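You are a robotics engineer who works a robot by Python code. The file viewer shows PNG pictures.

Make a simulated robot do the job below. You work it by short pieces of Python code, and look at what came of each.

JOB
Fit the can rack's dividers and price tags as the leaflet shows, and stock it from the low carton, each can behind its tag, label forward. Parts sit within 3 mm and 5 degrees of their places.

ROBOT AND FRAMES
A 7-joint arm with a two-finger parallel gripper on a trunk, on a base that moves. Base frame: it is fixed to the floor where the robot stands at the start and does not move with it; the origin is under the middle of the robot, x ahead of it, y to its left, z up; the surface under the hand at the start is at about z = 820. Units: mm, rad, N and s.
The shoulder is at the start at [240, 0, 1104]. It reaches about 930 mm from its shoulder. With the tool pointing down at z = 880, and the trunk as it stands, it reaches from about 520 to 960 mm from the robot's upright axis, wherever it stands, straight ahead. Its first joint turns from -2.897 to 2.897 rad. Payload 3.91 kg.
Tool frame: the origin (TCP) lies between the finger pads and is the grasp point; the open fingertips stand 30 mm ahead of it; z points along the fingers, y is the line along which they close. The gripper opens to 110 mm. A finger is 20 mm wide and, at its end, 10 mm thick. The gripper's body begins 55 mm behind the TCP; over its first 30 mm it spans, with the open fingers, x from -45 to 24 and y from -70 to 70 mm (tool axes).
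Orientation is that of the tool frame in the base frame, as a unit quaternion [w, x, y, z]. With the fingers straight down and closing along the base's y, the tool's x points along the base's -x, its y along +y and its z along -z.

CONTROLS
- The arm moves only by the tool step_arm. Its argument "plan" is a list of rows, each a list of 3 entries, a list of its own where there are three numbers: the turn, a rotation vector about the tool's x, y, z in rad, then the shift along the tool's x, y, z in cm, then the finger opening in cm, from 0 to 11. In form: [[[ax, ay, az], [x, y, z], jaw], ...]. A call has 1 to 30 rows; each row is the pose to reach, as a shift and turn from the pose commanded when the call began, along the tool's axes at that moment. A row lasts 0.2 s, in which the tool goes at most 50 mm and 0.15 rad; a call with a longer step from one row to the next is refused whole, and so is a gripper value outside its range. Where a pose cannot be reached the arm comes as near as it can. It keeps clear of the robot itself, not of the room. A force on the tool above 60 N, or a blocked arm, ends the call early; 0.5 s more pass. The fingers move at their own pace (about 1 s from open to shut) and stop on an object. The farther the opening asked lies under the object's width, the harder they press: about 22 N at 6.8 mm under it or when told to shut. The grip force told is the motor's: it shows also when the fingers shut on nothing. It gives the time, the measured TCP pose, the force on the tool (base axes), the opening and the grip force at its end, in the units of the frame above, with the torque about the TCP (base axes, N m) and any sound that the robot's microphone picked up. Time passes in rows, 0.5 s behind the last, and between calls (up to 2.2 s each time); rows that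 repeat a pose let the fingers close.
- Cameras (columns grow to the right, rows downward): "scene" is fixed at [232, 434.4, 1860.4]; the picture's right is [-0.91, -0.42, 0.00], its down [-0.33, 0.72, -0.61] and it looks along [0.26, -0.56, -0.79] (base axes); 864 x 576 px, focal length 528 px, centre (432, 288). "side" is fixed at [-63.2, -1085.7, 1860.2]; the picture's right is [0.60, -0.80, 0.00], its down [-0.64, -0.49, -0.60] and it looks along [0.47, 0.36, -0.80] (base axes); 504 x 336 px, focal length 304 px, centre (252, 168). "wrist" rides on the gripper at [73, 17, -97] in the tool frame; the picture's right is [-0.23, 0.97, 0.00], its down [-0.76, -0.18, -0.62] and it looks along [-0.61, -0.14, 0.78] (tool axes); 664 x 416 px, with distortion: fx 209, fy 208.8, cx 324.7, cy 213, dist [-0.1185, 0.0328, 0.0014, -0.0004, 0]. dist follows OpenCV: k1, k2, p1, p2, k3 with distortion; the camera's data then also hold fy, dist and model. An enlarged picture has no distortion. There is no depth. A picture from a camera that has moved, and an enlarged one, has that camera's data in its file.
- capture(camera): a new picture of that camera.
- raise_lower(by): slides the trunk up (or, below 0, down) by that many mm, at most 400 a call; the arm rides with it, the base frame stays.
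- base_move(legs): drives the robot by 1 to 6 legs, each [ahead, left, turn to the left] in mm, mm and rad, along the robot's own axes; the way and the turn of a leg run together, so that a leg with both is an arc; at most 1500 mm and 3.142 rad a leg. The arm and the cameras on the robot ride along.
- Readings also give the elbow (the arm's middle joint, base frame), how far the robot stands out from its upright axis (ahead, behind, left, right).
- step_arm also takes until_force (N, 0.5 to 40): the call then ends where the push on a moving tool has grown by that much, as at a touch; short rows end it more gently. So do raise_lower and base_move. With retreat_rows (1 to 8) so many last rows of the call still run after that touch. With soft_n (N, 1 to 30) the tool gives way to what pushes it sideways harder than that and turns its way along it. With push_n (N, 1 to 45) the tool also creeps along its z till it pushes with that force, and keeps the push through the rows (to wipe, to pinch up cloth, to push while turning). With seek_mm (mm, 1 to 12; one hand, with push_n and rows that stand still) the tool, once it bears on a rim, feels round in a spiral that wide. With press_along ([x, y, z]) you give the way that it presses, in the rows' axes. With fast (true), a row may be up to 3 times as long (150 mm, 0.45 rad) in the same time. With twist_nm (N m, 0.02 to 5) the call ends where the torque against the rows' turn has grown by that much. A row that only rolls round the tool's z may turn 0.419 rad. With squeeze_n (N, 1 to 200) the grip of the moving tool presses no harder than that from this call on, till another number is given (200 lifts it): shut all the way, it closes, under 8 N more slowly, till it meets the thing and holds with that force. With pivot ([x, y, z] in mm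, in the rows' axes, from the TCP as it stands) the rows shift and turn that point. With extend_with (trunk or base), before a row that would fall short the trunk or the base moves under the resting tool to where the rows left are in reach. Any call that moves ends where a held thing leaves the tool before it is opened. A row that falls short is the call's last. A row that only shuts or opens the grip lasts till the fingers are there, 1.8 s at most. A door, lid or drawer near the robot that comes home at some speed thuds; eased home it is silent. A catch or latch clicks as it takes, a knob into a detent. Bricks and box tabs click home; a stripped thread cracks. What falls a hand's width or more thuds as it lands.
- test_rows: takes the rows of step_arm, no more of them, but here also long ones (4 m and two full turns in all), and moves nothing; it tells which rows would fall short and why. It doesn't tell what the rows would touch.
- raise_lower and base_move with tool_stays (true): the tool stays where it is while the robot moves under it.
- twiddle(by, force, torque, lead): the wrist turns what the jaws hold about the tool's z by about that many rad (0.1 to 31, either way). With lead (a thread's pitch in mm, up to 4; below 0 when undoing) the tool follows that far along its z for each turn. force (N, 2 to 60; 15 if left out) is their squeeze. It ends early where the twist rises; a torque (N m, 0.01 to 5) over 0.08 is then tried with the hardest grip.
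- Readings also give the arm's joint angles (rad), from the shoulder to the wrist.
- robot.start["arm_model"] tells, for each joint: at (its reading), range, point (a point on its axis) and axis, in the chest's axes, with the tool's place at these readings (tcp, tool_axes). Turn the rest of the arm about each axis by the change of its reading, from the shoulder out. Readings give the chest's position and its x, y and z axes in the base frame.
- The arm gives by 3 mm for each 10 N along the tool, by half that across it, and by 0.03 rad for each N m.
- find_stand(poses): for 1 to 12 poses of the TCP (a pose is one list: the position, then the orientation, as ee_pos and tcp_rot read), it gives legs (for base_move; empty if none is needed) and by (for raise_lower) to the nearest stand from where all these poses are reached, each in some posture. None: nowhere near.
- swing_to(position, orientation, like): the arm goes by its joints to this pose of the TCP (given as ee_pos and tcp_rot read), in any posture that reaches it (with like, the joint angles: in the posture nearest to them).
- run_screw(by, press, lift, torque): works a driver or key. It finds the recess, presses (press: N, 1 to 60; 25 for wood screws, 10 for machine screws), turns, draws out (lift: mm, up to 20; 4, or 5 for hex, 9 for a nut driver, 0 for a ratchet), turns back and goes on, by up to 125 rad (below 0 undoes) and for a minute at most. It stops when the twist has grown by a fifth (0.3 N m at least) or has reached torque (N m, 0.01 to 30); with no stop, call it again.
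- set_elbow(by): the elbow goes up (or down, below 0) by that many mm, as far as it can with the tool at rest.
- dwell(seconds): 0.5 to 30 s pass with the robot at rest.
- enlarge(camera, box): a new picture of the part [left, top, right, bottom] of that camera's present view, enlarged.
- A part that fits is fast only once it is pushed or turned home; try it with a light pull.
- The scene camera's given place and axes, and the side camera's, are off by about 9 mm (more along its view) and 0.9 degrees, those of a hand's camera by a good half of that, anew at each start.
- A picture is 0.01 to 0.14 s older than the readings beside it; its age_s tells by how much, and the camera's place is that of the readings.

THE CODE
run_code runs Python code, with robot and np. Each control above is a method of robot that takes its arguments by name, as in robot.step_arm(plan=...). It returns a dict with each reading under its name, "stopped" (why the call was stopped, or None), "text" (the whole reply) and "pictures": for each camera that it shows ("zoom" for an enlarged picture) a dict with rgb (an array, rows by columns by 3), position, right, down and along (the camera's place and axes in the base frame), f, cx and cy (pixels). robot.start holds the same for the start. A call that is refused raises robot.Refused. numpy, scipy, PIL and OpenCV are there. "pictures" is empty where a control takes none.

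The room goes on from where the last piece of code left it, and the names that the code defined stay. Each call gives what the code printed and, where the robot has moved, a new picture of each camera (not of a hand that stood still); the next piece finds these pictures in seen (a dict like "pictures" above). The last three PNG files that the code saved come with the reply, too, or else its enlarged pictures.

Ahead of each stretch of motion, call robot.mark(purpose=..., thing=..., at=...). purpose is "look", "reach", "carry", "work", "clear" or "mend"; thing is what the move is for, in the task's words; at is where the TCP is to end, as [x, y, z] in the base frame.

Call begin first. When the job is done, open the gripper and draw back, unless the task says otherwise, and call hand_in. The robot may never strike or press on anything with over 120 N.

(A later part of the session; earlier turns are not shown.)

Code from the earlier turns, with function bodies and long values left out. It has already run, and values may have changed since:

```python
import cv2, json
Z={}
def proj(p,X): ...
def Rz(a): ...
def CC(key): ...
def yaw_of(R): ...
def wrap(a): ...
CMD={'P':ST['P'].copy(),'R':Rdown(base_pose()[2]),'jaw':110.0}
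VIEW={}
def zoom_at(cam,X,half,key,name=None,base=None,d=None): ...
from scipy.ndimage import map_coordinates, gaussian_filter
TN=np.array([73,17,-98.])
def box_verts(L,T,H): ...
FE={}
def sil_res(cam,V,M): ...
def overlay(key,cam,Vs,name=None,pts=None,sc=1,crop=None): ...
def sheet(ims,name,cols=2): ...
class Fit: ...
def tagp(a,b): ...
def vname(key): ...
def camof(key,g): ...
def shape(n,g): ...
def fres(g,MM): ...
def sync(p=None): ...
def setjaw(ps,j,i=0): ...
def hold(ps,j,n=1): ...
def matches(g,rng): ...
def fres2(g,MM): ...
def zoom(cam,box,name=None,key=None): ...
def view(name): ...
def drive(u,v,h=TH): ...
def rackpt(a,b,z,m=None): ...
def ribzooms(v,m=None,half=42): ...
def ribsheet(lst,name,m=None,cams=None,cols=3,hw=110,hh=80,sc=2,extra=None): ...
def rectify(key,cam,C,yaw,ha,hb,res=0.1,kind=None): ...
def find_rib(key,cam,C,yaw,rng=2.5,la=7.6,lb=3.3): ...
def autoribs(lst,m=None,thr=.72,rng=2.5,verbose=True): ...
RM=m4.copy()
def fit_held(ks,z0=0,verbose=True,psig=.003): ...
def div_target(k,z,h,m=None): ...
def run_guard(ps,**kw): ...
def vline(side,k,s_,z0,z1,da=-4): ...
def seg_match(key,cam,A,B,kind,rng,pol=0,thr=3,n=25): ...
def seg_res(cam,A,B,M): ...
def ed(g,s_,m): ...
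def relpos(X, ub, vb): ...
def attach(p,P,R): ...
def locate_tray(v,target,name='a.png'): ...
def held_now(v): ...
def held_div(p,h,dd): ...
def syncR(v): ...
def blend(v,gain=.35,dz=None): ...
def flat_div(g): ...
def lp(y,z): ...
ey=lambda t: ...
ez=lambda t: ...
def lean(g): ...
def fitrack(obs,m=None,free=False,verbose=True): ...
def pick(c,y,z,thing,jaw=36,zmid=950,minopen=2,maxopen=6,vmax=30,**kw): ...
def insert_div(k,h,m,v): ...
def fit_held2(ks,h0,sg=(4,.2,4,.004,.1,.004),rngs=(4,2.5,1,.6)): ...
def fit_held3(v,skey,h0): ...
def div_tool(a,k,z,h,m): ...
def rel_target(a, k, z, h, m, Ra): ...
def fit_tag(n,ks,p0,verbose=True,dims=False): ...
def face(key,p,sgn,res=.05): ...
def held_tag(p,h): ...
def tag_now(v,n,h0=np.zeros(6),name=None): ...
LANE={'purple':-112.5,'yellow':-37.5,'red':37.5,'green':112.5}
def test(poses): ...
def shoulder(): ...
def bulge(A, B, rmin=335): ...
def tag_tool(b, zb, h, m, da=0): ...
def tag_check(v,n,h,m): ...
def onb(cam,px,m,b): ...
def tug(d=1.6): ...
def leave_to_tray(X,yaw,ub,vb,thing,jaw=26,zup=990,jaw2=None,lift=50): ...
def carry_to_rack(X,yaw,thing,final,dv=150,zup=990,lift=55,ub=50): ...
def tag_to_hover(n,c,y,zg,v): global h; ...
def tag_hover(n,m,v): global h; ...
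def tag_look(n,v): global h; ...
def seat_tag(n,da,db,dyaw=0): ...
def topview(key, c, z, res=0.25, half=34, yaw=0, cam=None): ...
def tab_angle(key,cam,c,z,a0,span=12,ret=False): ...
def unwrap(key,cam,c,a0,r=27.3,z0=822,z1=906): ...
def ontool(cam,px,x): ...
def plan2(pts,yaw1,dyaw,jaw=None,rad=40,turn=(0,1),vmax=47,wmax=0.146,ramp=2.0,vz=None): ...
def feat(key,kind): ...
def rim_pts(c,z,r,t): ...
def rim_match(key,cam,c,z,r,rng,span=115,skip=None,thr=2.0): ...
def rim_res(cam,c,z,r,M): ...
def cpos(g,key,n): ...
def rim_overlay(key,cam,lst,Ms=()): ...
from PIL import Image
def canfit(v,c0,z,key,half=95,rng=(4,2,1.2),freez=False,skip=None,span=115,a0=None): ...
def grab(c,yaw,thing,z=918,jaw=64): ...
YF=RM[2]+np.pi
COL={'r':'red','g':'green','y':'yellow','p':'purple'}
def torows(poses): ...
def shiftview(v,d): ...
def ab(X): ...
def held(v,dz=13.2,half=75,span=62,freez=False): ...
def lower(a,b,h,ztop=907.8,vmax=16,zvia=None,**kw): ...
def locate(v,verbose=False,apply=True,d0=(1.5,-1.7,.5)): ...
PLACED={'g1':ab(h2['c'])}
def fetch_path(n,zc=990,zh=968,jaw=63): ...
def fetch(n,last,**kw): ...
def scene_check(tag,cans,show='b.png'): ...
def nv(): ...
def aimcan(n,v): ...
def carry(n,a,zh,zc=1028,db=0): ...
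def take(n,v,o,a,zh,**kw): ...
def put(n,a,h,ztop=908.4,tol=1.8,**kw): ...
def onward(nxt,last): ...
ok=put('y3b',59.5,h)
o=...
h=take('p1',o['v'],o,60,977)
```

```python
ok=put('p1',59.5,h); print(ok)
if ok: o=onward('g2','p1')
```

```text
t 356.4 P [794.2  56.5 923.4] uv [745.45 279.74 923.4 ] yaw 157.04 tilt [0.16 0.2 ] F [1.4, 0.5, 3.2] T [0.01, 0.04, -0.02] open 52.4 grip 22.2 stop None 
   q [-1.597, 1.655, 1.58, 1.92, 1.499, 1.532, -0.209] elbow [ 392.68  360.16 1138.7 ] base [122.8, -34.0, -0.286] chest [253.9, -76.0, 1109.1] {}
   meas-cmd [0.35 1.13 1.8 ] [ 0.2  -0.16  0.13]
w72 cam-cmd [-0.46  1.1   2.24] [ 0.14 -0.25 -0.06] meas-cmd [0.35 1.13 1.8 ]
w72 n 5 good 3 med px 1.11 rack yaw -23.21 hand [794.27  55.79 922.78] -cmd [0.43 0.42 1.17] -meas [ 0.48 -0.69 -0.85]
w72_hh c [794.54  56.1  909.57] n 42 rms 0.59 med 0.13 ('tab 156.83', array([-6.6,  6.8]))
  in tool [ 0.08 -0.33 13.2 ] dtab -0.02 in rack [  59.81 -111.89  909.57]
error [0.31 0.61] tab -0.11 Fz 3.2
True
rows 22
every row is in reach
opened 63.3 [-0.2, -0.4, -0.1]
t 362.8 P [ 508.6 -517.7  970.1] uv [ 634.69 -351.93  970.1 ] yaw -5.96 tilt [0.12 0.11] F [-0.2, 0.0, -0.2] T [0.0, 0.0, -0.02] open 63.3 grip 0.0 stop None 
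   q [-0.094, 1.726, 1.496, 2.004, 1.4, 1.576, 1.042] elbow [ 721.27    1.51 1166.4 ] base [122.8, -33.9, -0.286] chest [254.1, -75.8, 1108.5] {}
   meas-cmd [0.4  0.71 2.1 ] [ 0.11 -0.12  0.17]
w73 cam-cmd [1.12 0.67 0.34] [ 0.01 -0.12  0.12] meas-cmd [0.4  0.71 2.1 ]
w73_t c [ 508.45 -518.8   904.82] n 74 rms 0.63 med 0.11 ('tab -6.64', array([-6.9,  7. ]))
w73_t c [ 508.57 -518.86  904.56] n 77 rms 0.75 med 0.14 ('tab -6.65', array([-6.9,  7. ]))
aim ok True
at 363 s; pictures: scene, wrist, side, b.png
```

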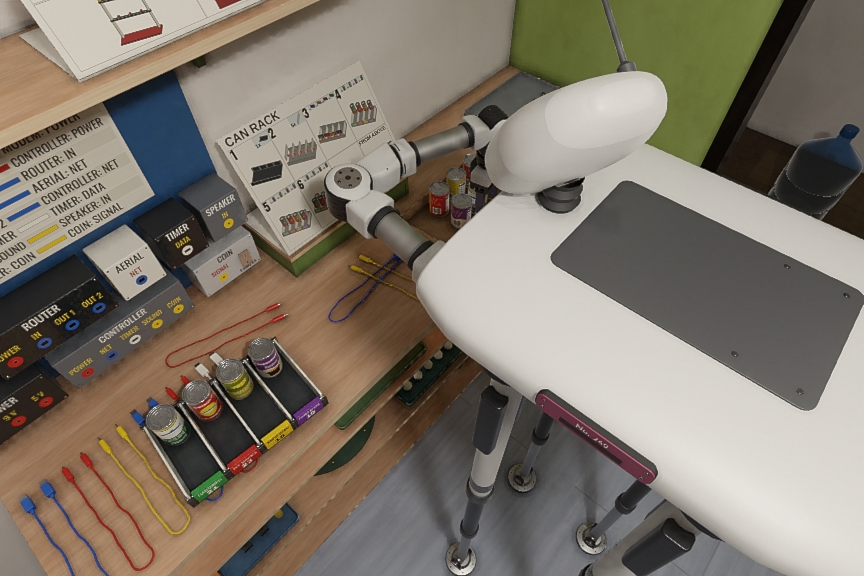

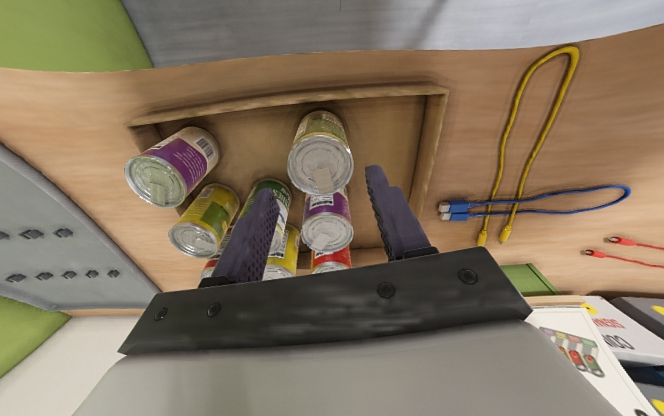

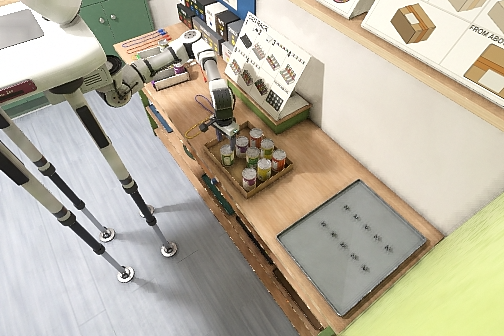

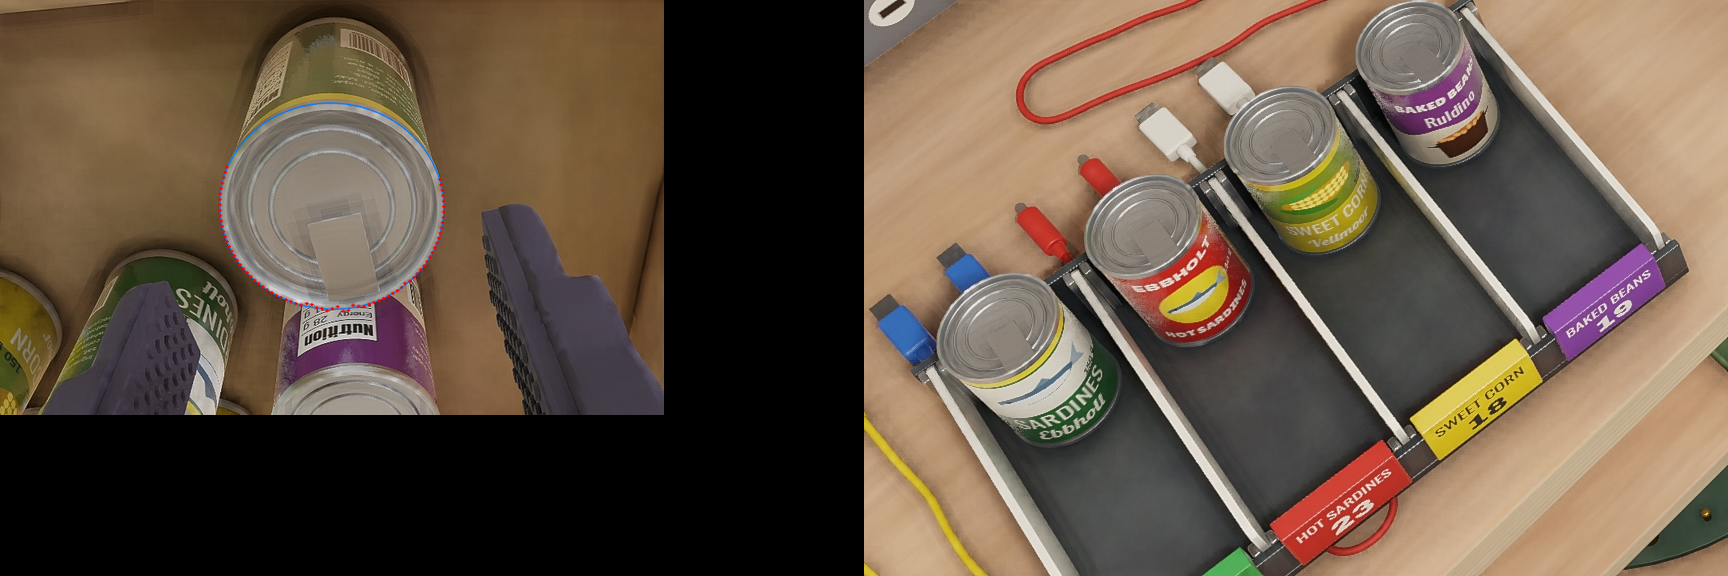

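```python
SC={}; SCN=[0]
def scene_cans(names,file=None):
    SCN[0]+=1; base=robot.capture(camera='scene')['pictures']['scene']; ims=[]
    for n in names:
        key='cs%d_%s'%(SCN[0],n); X=rackpt(PLACED[n][0],PLACED[n][1]+1.1,909.8); zoom_at('scene',X,45,key,base=base)
        import io,contextlib
        with contextlib.redirect_stdout(io.StringIO()): o_=canfit('',X[:2],909.8,key,a0=YF,rng=(2.5,1.2,.8))
        SC[n]=ab(o_['c'])[:2]-[.2,1.1]; print(n,'scene',SC[n],'wrist',PLACED[n][:2],'tab %.1f'%np.degrees(wrap(o_['tab']-YF)),'n',o_['n'],'med %.2f'%o_['med']); ims.append(o_['im'][88:488,232:632])
    if file: sheet(ims,file,4)
scene_cans(['g1','r1','y3b','p1'])
h=take('g2',o['v'],o,0,1015,zc=1030)
```

```text
g1 scene [ 59.49 112.2 ] wrist [ 58.96 111.66] tab -0.2 n 75 med 0.27
r1 scene [61.22 37.14] wrist [59.68 36.97] tab -0.2 n 76 med 0.29
y3b scene [ 60.27 -36.76] wrist [ 59.93 -37.18] tab -0.0 n 77 med 0.32
p1 scene [  60.81 -111.25] wrist [  59.81 -111.89] tab 0.5 n 75 med 0.31
t 364.8 P [ 509.1 -517.4  918.4] uv [ 635.08 -351.5   918.4 ] yaw -6.65 tilt [ 0.11 -0.01] F [0.0, -0.2, 0.5] T [0.01, 0.0, 0.0] open 52.1 grip 21.8 stop None 
   q [-0.093, 1.648, 1.587, 2.018, 1.51, 1.524, 1.044] elbow [ 727.72   -1.58 1136.2 ] base [122.8, -34.0, -0.286] chest [254.6, -75.6, 1110.1] {}
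   meas-cmd [0.53 1.46 1.04] [-0.01 -0.11 -0.  ]
w74 cam-cmd [ 1.35  0.79 -0.24] [-0.11 -0.06 -0.03] meas-cmd [0.53 1.46 1.04]
w74_hh c [ 509.87 -519.79  904.16] n 35 rms 0.37 med 0.16 ('tab -6.53', array([-6.9,  7.3]))
  in tool [-1.38 -0.75 13.2 ] dtab 0.15 in rack [  23.49 -753.26  904.16]
rows 24
every row is in reach
t 370.1 P [ 827.1  286.3 1015.6] uv [ 711.73  509.42 1015.6 ] yaw 157.04 tilt [ 0.09 -0.14] F [0.7, -0.6, -2.3] T [0.02, 0.02, 0.02] open 52.1 grip 22.0 stop None 
   q [-1.607, 1.73, 1.491, 1.243, 1.442, 1.695, 0.463] elbow [ 390.65  355.39 1168.7 ] base [122.7, -34.0, -0.286] chest [254.7, -75.6, 1109.9] {}
   meas-cmd [-0.32  0.32  0.6 ] [-0.14 -0.09  0.11]
w75 cam-cmd [0.2  0.99 0.47] [-0.03 -0.2   0.01] meas-cmd [-0.32  0.32  0.6 ]
w75 n 6 good 5 med px 1.01 rack yaw -23.08 hand [ 828.98  285.92 1015.65] -cmd [ 1.56 -0.06  0.65] -meas [ 1.62 -0.71  0.11]
w75_hh c [ 828.26  286.82 1002.45] n 42 rms 0.28 med 0.12 ('tab 157.29', array([-6.6,  7. ]))
  in tool [-1.06 -0.53 13.2 ] dtab 0.34 in rack [   0.45  113.6  1002.45]
at 370 s; pictures: scene, wrist, side, b.png, a.png
```

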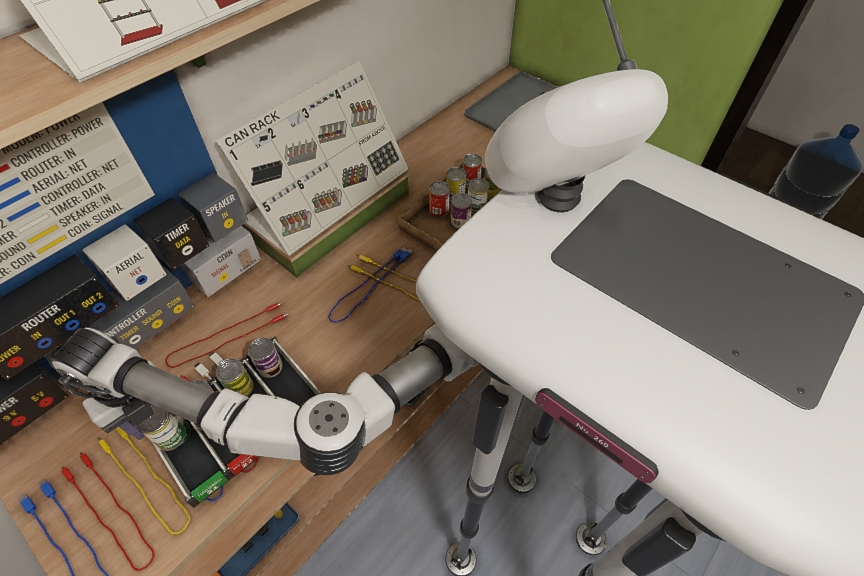

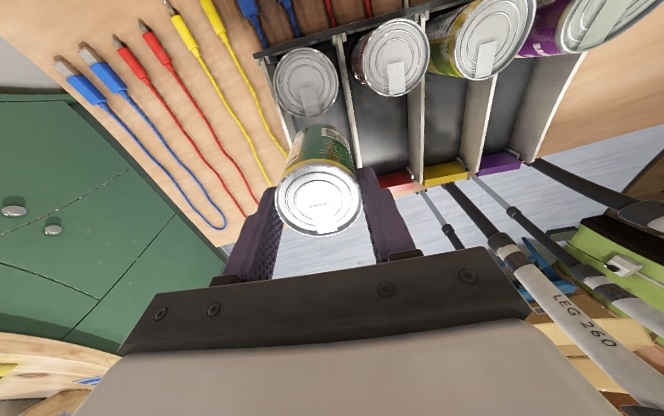

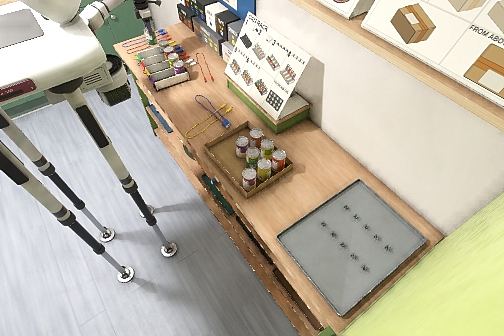

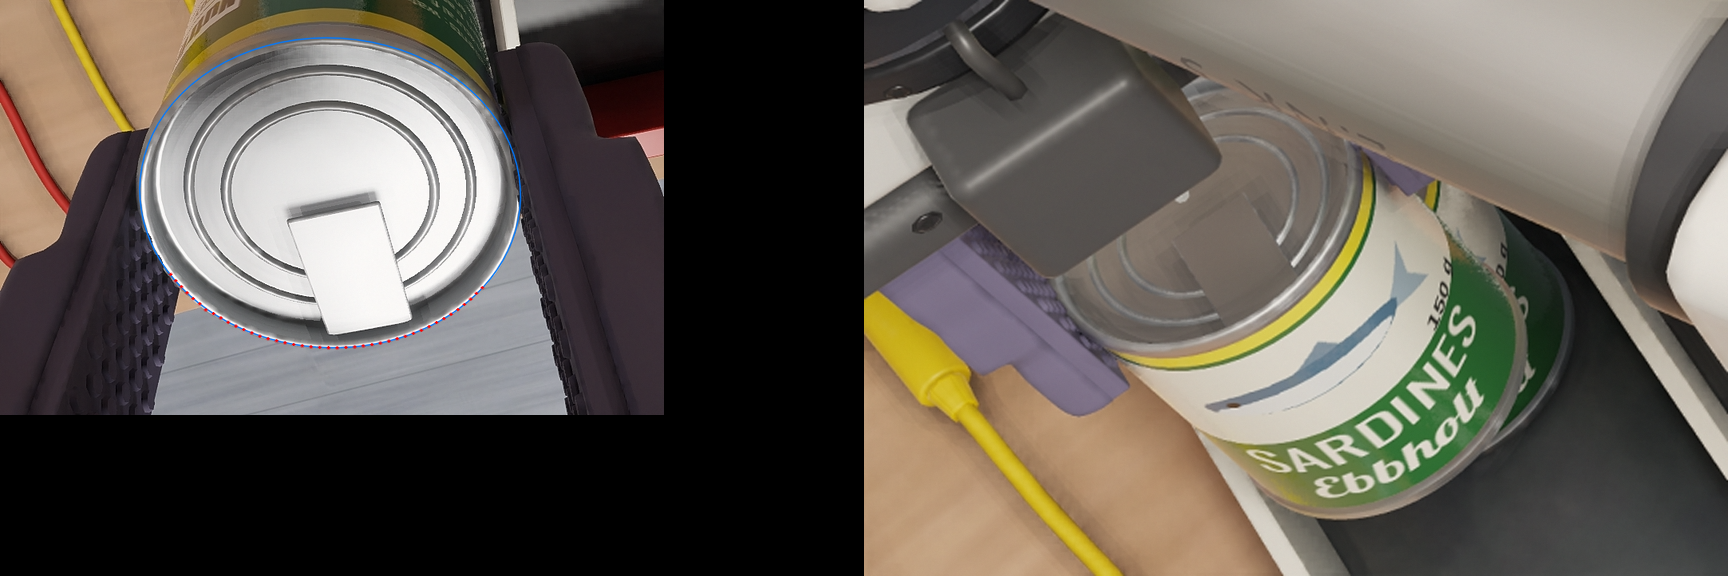

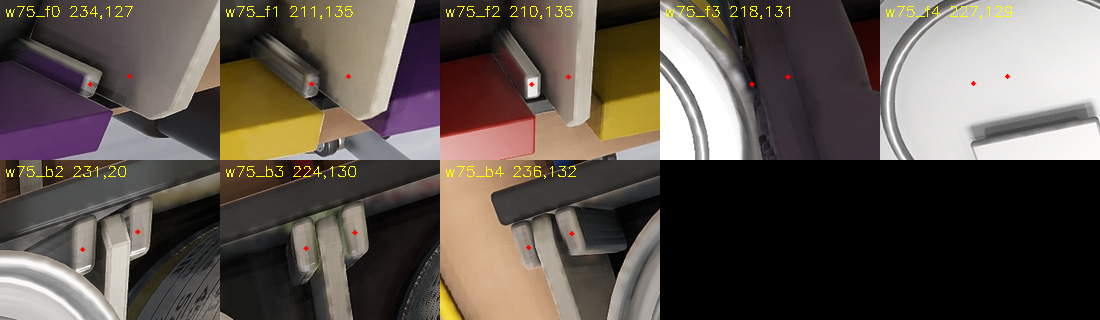

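```python
def lids(v,names,file=None,z=909.8,half=75,span=115):
    ims=[]; out={}
    for n in names:
        key=v+'_l'+n; X=rackpt(PLACED[n][0],PLACED[n][1],z); u=proj(CC(v),X)[0]
        if not(10<u[0]<654 and 5<u[1]<400): continue
        zoom_at('wrist',X,half,key,base=Z[v]); Z[key]['position']=Z[v]['position'].copy()
        with contextlib.redirect_stdout(io.StringIO()):
            try: o_=canfit('',X[:2],z,key,a0=YF,rng=(2.5,1.2,.8),span=span); o2=canfit('',X[:2],z,key,rng=(2.5,1.2,.8),freez=True,span=span)
            except Exception as e: continue
        out[n]=ab(o_['c']); print(n,'seen at',out[n][:2],'free z',ab(o2['c']),'placed',PLACED[n][:2],'tab %.1f'%np.degrees(wrap(o_['tab']-YF)),'n',o_['n'],'med %.2f'%o_['med']); ims.append(o_['im'])
    if file and ims: sheet(ims,file,2)
    return out
import io,contextlib
q=lids('w75',['g1','r1','y3b'],'a.png')
```

```text
g1 seen at [ 59.19 111.93] free z [ 59.2  111.86 910.59] placed [ 58.96 111.66] tab 0.1 n 117 med 0.43
r1 seen at [60.75 36.39] free z [ 60.78  36.58 910.24] placed [59.68 36.97] tab 0.7 n 77 med 0.27
y3b seen at [ 59.89 -37.77] free z [ 60.   -37.33 910.35] placed [ 59.93 -37.18] tab 0.4 n 51 med 0.15
at 370 s; pictures: a.png
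```

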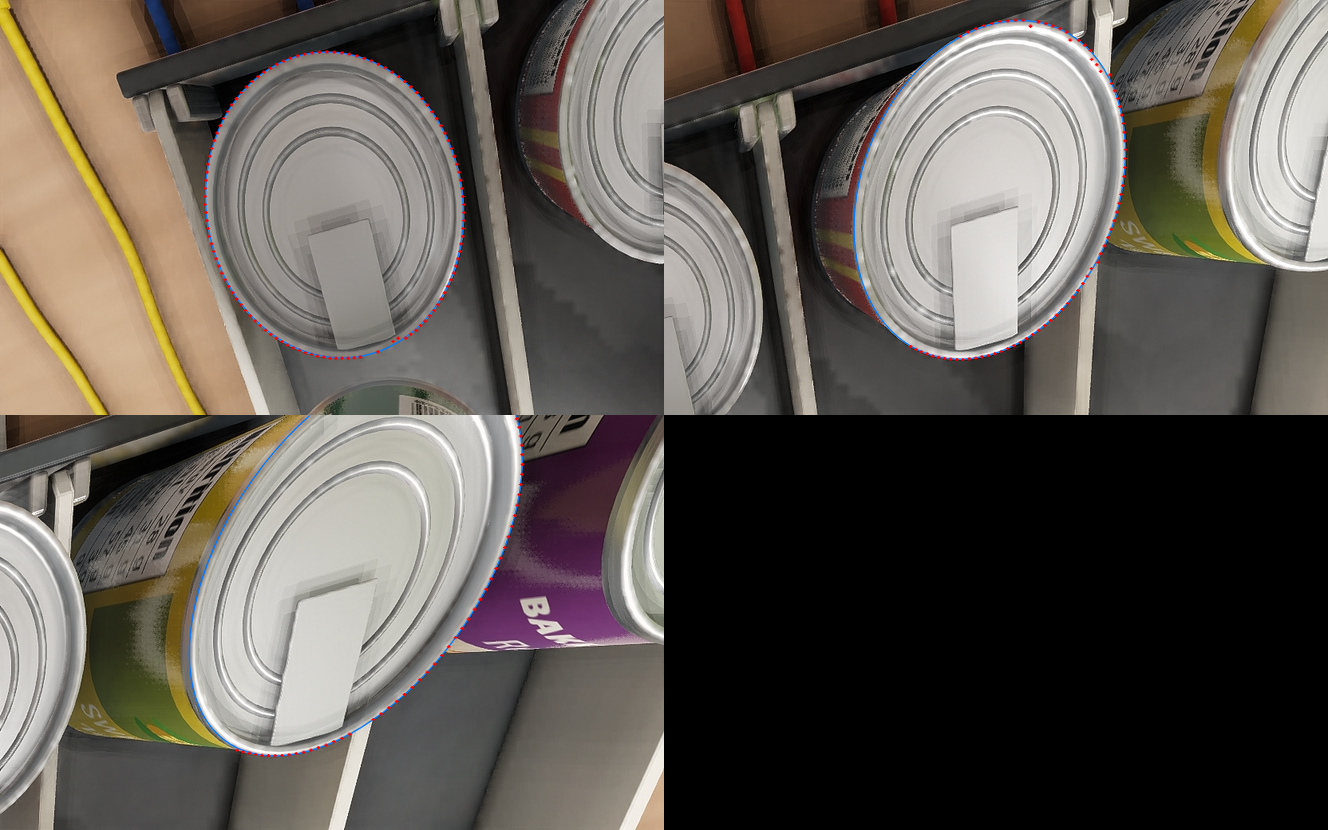

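```python
I=Z['w1_leaf2']['rgb']
src=np.float32([[38,126],[463,57],[613,282],[145,349]])  # front-right, front-left, back-left, back-right
res=.25; A_,B_=96.1,157.7
def px(a,b): return [(b+175)/res,(a+110)/res]
dst=np.float32([px(-A_,-B_),px(-A_,B_),px(A_,B_),px(A_,-B_)])
H=cv2.getPerspectiveTransform(src,dst); W=cv2.warpPerspective(I,H,(1400,880),flags=cv2.INTER_CUBIC)
W2=W.copy()
for a in(-59,0,59):
    for b in LANE.values(): cv2.circle(W2,tuple(int(round(x*16)) for x in px(a,b)),int(27.3/res*16),(255,0,0),1,cv2.LINE_AA,4)
for a in(-91.3,91.3,-84.3,84.3): W2[int(px(a,0)[1]),::5]=(0,255,0)
Image.fromarray(W2).save('a.png')
```

```text
at 370 s; pictures: a.png
```

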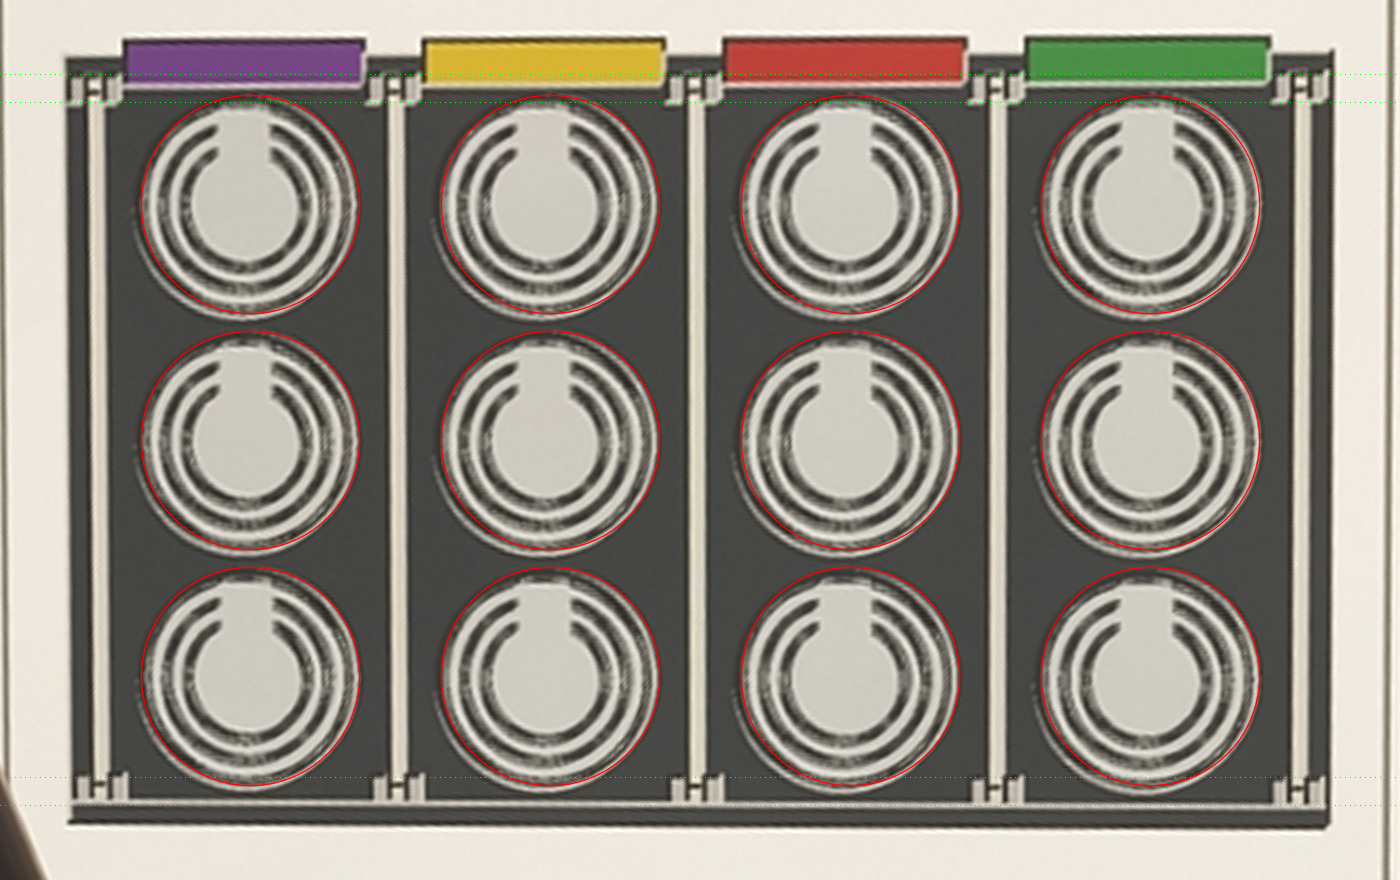

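```python
PLACED['g1'][:2]=[59.3,112.0]; PLACED['r1'][:2]=[60.8,36.8]; PLACED['y3b'][:2]=[60.0,-37.2]; PLACED['p1'][:2]=[60.4,-111.6]
def put(n,a,h,behind=None,ztop=908.8,tol=1.8,**kw):
    v=h['v']; CMD['P']=VIEW[v]['cP'].copy(); blend(v,gain=.5,dz=0); b=LANE[COL[n[0]]]
    r=lower(a,b,h,ztop=ztop,vmax=20,zvia=CMD['P'][2]-7,**kw)
    if r['stopped']: return False
    v2=nv(); d0=VIEW[v]['cP']-(VIEW[v]['Pc']+VIEW[v]['P'])/2
    shiftview(v2,.5*((VIEW[v2]['Pc']+VIEW[v2]['P'])/2+d0-VIEW[v2]['cP']))
    q=lids(v2,[behind],'a.png',z=910.2,half=110)
    if behind in q: d=PLACED[behind][:2]-q[behind][:2]; print('by the can behind',d); shiftview(v2,Rz(RM[2])@[d[0],d[1],0])
    h2=held(v2,dz=13.2); PLACED[n]=ab(h2['c'])
    e=PLACED[n][:2]-[a,b]; print('error',e,'tab %.2f'%np.degrees(wrap(h2['tab']-YF)),'Fz',r['force'][2])
    return behind in q and np.abs(d).max()<2.5 and np.abs(e).max()<tol and r['force'][2]>-1.2 and PLACED[n][2]<912.5 and abs(wrap(h2['tab']-YF))<.035
ok=put('g2',0.4,h,'g1'); print(ok)
if ok: o=onward('r2','g2'); scene_cans(['g1','g2'])
```

```text
t 372.1 P [827.3 285.4 921.8] uv [712.17 508.61 921.8 ] yaw 156.46 tilt [-0.02 -0.11] F [0.5, 0.7, -1.7] T [0.02, 0.0, 0.03] open 52.1 grip 22.1 stop None 
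   q [-1.625, 1.613, 1.581, 1.299, 1.527, 1.571, 0.449] elbow [ 380.24  359.91 1125.1 ] base [122.8, -34.0, -0.286] chest [254.7, -75.6, 1109.9] {}
   meas-cmd [-1.25  0.48 -0.2 ] [-0.11  0.02 -0.13]
w76 cam-cmd [-1.03  2.25 -0.96] [-0.   -0.15 -0.26] meas-cmd [-1.25  0.48 -0.2 ]
g1 seen at [ 59.66 112.1 ] free z [ 59.66 112.12 910.05] placed [ 59.3 112. ] tab -0.1 n 116 med 0.18
by the can behind [-0.36 -0.1 ]
w76_hh c [827.56 286.26 908.56] n 42 rms 0.41 med 0.15 ('tab 156.63', array([-6.7,  6.9]))
  in tool [-1.21 -0.52 13.2 ] dtab 0.30 in rack [  0.02 112.81 908.56]
error [-0.38  0.31] tab -0.30 Fz -1.7
False
at 372 s; pictures: scene, wrist, side, a.png
```

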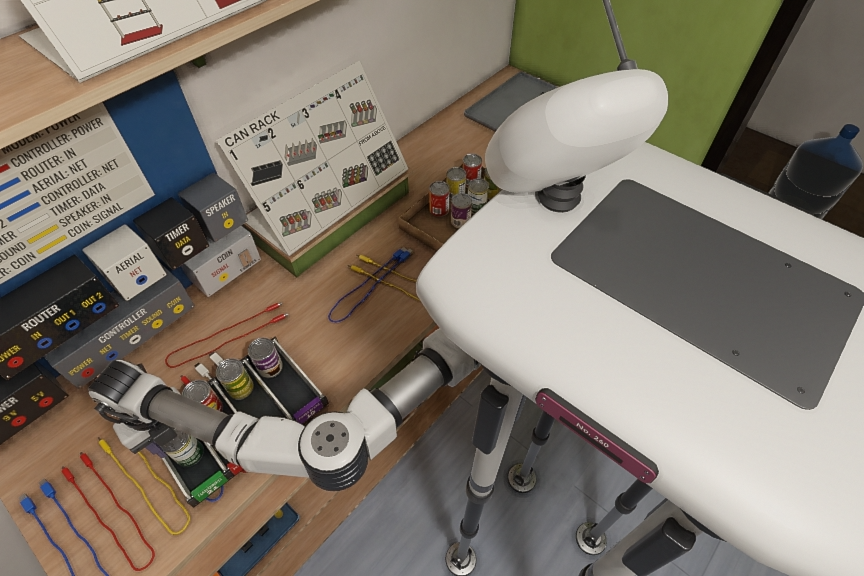

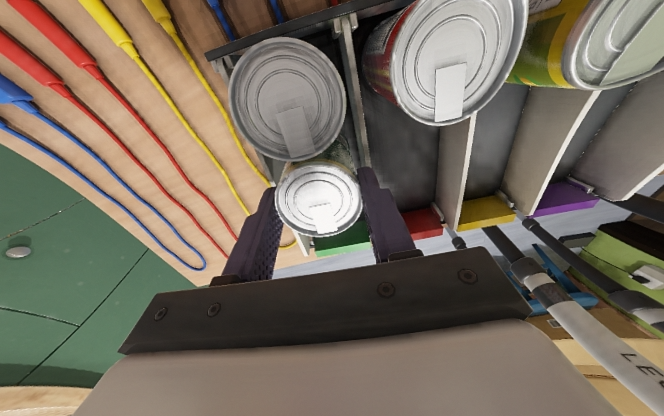

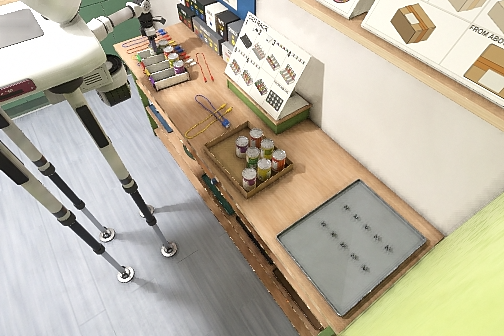

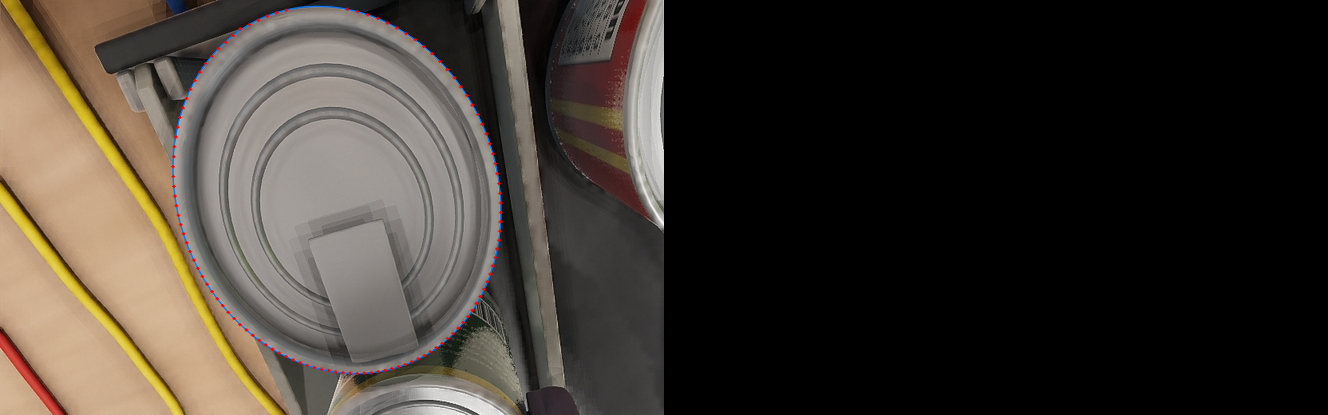

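```python
from scipy.optimize import minimize
RR=np.arange(11.5,23.01,.1); TT=np.radians(np.arange(40,321,4.))
def ringmap(key,cam,c,z,a0):
    X=np.stack([c[0]+RR[:,None]*np.cos(TT+a0),c[1]+RR[:,None]*np.sin(TT+a0),np.full((len(RR),len(TT)),z-2.)],-1)
    u=proj(cam,X.reshape(-1,3)).reshape(len(RR),len(TT),2)-.5
    if (key,'gm') not in FE:
        g=gaussian_filter(np.log(Z[key]['rgb'].astype(float).mean(2)+20),.7); FE[key,'gm']=gaussian_filter(np.minimum(np.hypot(*np.gradient(g)),.06),1.3)
    M=map_coordinates(FE[key,'gm'],[u[...,1],u[...,0]],order=1); M=M-M.mean(0); return M/(np.linalg.norm(M,axis=0)+1e-9)
def ringfit(key,c,a0,ref):
    cam=CC(key); d=np.array(c)-cam['position']; d=d/-d[2]
    f=lambda p:-(ringmap(key,cam,c[:2]+p[:2]+d[:2]*p[2],c[2]-p[2],a0)*ref).sum(0).mean()
    best=min((minimize(f,[0,0,z0],method='Nelder-Mead',options=dict(xatol=.01,fatol=1e-5,initial_simplex=np.array([0,0,z0])+np.vstack([np.zeros(3),np.diag([.3,.3,.8])]))) for z0 in(-1,1)),key=lambda s:s.fun)
    p=best.x; return np.r_[c[:2]+p[:2]+d[:2]*p[2],c[2]-p[2]],-best.fun
refs=[]; CAL={}
for v in['w60','w64','w68','w72']:
    key=v+'_hh'; P=VIEW[v]['cP']; R=VIEW[v]['Rc']
    with contextlib.redirect_stdout(io.StringIO()): o_=canfit(v,P[:2],910.1,key,span=62,a0=yaw_of(R),rng=(2.5,1.2,.6))
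    CAL[v]=o_; refs.append(ringmap(key,CC(key),o_['c'][:2],910.1,o_['tab']))
REF=np.mean(refs,0); REF=gaussian_filter(REF,(0,2)); REF/=np.linalg.norm(REF,axis=0)
for v in['w58','w59','w60','w62','w63','w64','w66','w67','w68','w70','w71','w72','w74','w75','w76']:
    key=v+'_hh'; P=Z[key]['position']-VIEW[v]['Rc']@TN; R=VIEW[v]['Rc']; c0=P+R@[-.5,-.3,12.8]
    with contextlib.redirect_stdout(io.StringIO()): o_=canfit(v,c0[:2],c0[2],key,span=62,a0=yaw_of(R),rng=(2.5,1.2,.6))
    c,s=ringfit(key,o_['c'],o_['tab'],REF); print(v,'tool',R.T@(c-P),'score %.2f'%s,'rack',ab(c))
Image.fromarray(np.clip(128+np.hstack(refs+[REF])*400,0,255).astype(np.uint8)).resize((1420,464)).save('a.png')
```

```text
w58 tool [-1.31 -0.35 13.49] score 0.84 rack [  11.77 -678.58  904.51]
w59 tool [-1.11 -0.29 13.14] score 0.98 rack [ 56.63 113.23 964.33]
w60 tool [-1.09 -0.3  13.11] score 0.99 rack [ 59.34 111.57 910.63]
w62 tool [ 0.22 -0.26 12.3 ] score 0.89 rack [ 162.97 -655.42  905.2 ]
w63 tool [ 0.4  -0.26 12.01] score 0.98 rack [ 57.9   37.18 963.62]
w64 tool [ 0.37 -0.27 12.06] score 0.98 rack [ 60.95  36.73 910.12]
w66 tool [-0.43 -0.3  13.21] score 0.91 rack [  33.93 -825.21  904.16]
w67 tool [-0.51 -0.31 13.26] score 0.98 rack [ 61.11 -37.89 964.18]
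w68 tool [-0.48 -0.31 13.21] score 0.98 rack [ 60.05 -37.27 909.88]
w70 tool [-0.33 -0.28 13.54] score 0.87 rack [  85.45 -667.49  906.11]
w71 tool [-0.27 -0.33 13.42] score 0.98 rack [  60.9  -112.11  963.31]
w72 tool [-0.24 -0.33 13.4 ] score 0.98 rack [  59.49 -111.89  909.38]
w74 tool [ 0.07 -0.35 12.01] score 0.83 rack [  21.98 -753.28  905.35]
w75 tool [ 0.18 -0.3  11.85] score 0.99 rack [   1.68  113.36 1003.79]
w76 tool [ 0.21 -0.29 11.8 ] score 0.98 rack [  1.43 112.56 909.97]
at 372 s; pictures: a.png
```

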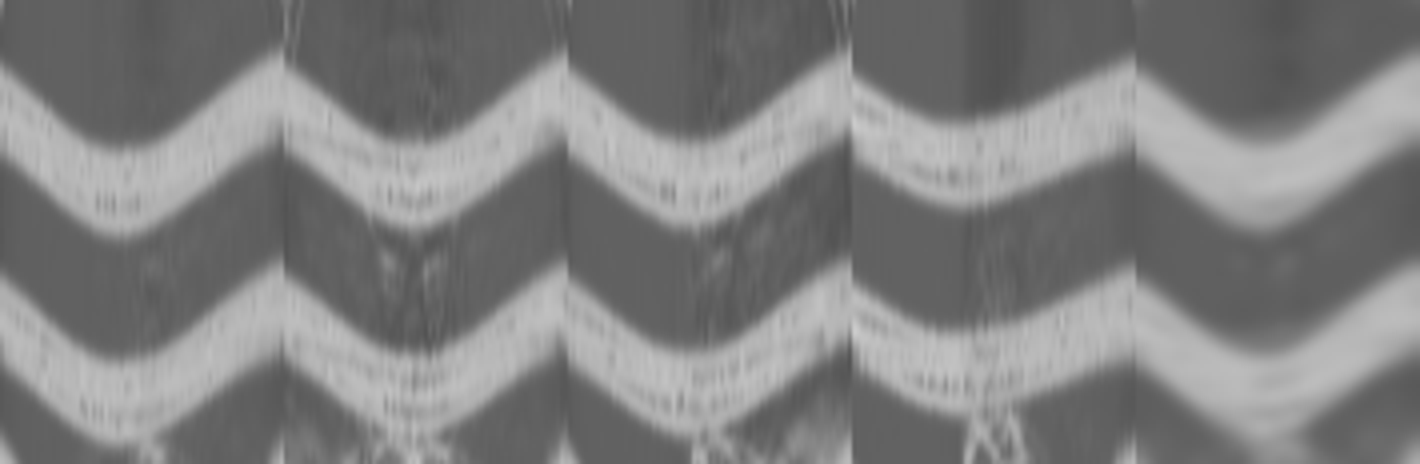

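```python
_held=held
def held(v,dz=12.8,**kw):
    with contextlib.redirect_stdout(io.StringIO()): o=_held(v,dz=12.8)
    P=VIEW[v]['cP']; R=VIEW[v]['Rc']; c,s=ringfit(v+'_hh',o['c'],o['tab'],REF)
    if s>.7: o['c']=c; o['tool']=R.T@(c-P)
    print('  held: in tool',o['tool'],'score %.2f'%s,'dtab %.2f'%np.degrees(o['dtab']),'in rack',ab(o['c'])); return o
PLACED['g2']=np.array([1.43,112.56,910.])
o=onward('r2','g2'); scene_cans(['g1','g2'])
```

```text
rows 26
every row is in reach
opened 63.4 [-0.4, -0.1, -0.3]
t 378.5 P [ 654.8 -556.   968.2] uv [ 785.75 -347.13  968.2 ] yaw -36.47 tilt [-0.14 -0.07] F [0.4, -0.3, 0.4] T [0.01, 0.01, 0.03] open 63.4 grip 0.0 stop None 
   q [-0.122, 1.669, 1.51, 1.613, 1.468, 1.627, 1.993] elbow [ 726.04    6.89 1148.9 ] base [122.8, -33.9, -0.286] chest [254.4, -75.0, 1112.7] {}
   meas-cmd [-0.42  1.38  0.2 ] [-0.07  0.14  0.26]
w77 cam-cmd [ 0.55  1.79 -0.06] [-0.08  0.18  0.03] meas-cmd [-0.42  1.38  0.2 ]
w77_t c [ 655.86 -558.01  906.16] n 77 rms 0.20 med 0.08 ('tab -37.43', array([-6.8,  7.1]))
w77_t c [ 656.   -558.18  905.83] n 77 rms 0.27 med 0.12 ('tab -37.42', array([-6.8,  7.1]))
aim ok True
g1 scene [ 59.5 112.2] wrist [ 59.3 112. ] tab -0.2 n 75 med 0.27
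g2 scene [  2.04 112.52] wrist [  1.43 112.56] tab -0.5 n 76 med 0.30
at 379 s; pictures: scene, wrist, side, b.png
```

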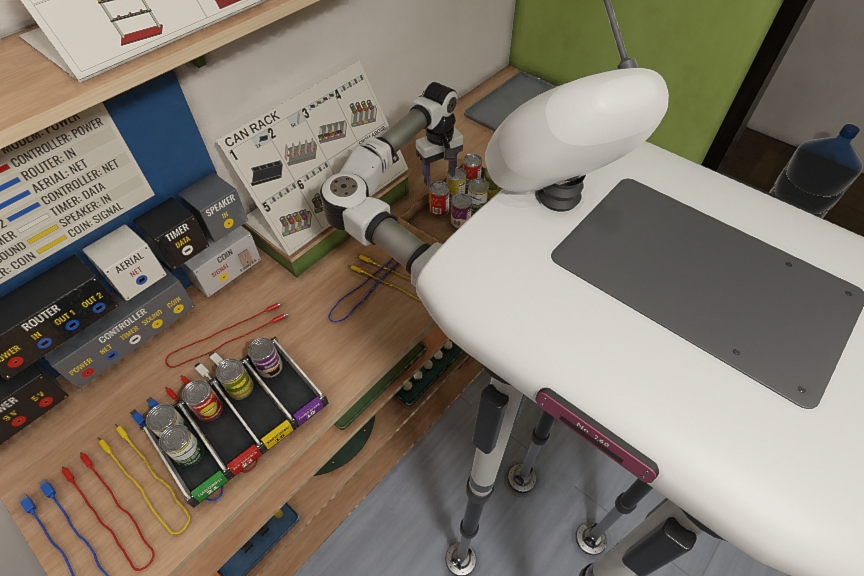

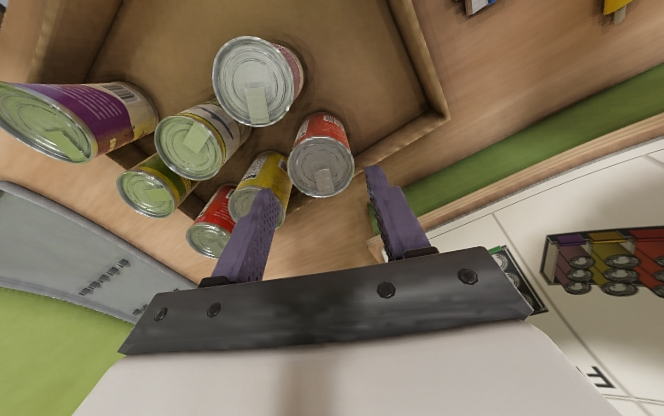

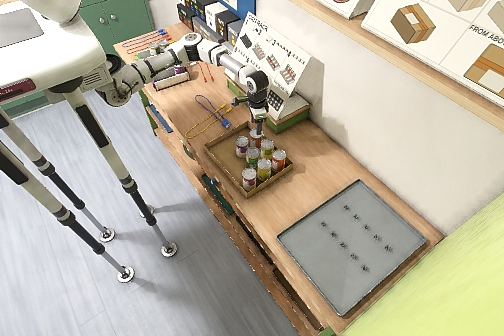

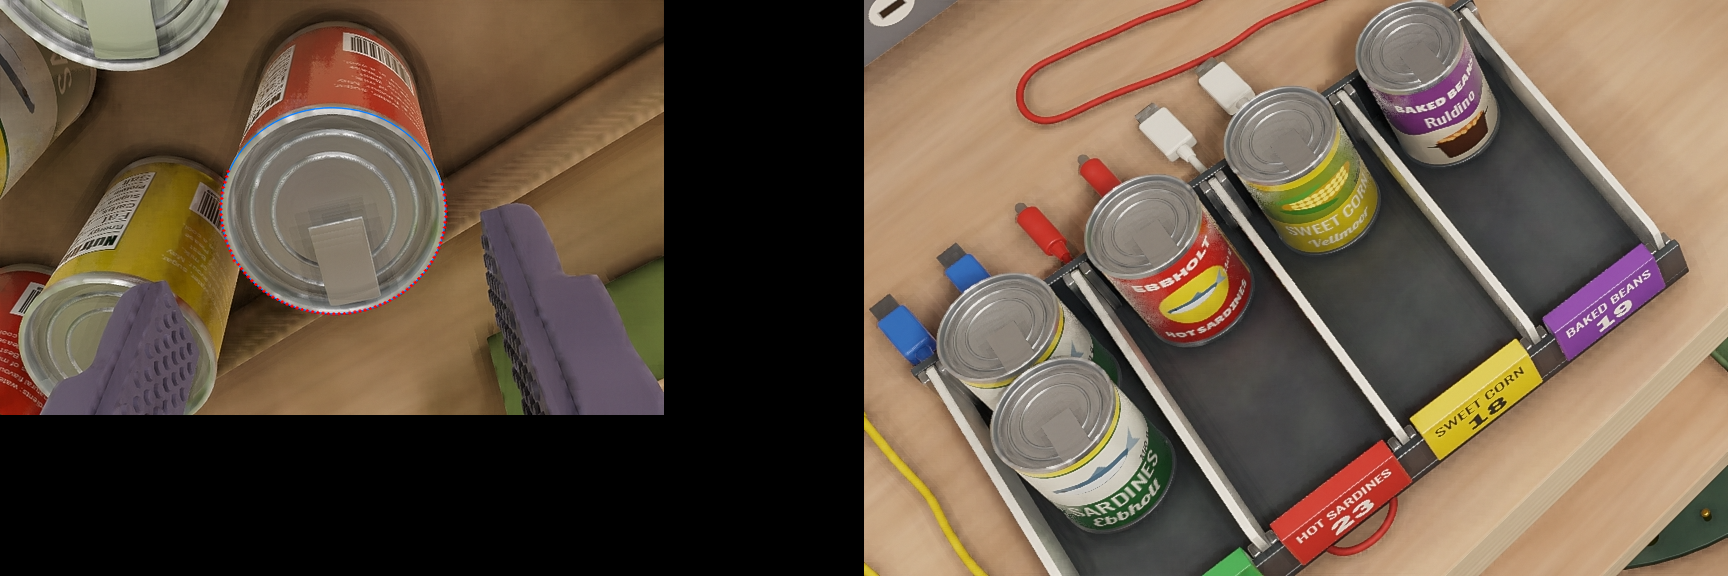

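```python
h=take('r2',o['v'],o,0,1015,zc=1030)
if h: q=lids(h['v'],['g1','r1','y3b'],z=910.2)
```

```text
t 380.8 P [ 655.1 -556.7  917.9] uv [ 786.23 -347.72  917.9 ] yaw -37.30 tilt [-0.11  0.04] F [0.4, 0.1, 0.1] T [-0.02, -0.01, 0.01] open 52.3 grip 21.9 stop None 
   q [-0.124, 1.618, 1.566, 1.625, 1.52, 1.573, 2.002] elbow [ 729.05    7.99 1118.4 ] base [122.7, -34.0, -0.286] chest [253.9, -76.2, 1103.5] {}
   meas-cmd [-0.9   1.48 -0.73] [0.04 0.11 0.11]
w78 cam-cmd [-1.39  1.86 -0.01] [-0.05  0.27  0.02] meas-cmd [-0.9   1.48 -0.73]
  held: in tool [-0.7  -0.37 12.89] score 0.89 dtab 0.00 in rack [ 173.51 -731.91  905.74]
rows 27
every row is in reach
t 386.9 P [ 797.   216.7 1014. ] uv [ 702.63  434.14 1014.  ] yaw 156.93 tilt [ 0. -0.] F [0.0, 0.4, -2.0] T [0.03, -0.04, -0.05] open 52.3 grip 22.3 stop None 
   q [-1.71, 1.78, 1.485, 1.559, 1.361, 1.655, 0.251] elbow [ 352.03  349.16 1180.6 ] base [122.7, -34.0, -0.286] chest [254.1, -76.1, 1103.5] {}
   meas-cmd [-1.04 -0.28 -1.  ] [ 0.   -0.   -0.01]
w79 cam-cmd [-0.87  2.22 -0.41] [ 0.03 -0.12 -0.2 ] meas-cmd [-1.04 -0.28 -1.  ]
w79 n 6 good 4 med px 1.46 rack yaw -23.14 hand [ 797.77  216.65 1014.47] -cmd [-0.27 -0.32 -0.53] -meas [ 0.69 -1.3   0.17]
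  held: in tool [-0.42 -0.27 12.42] score 0.98 dtab -0.08 in rack [  -0.52   37.39 1002.05]
g1 seen at [ 59.08 111.84] free z [ 59.08 111.83 910.21] placed [ 59.3 112. ] tab -0.6 n 75 med 0.23
r1 seen at [60.68 36.6 ] free z [ 60.68  36.61 910.14] placed [60.8 36.8] tab 0.2 n 121 med 0.06
y3b seen at [ 59.74 -37.27] free z [ 59.72 -37.43 909.83] placed [ 60.  -37.2] tab 0.4 n 77 med 0.20
at 387 s; pictures: scene, wrist, side, b.png, a.png
```

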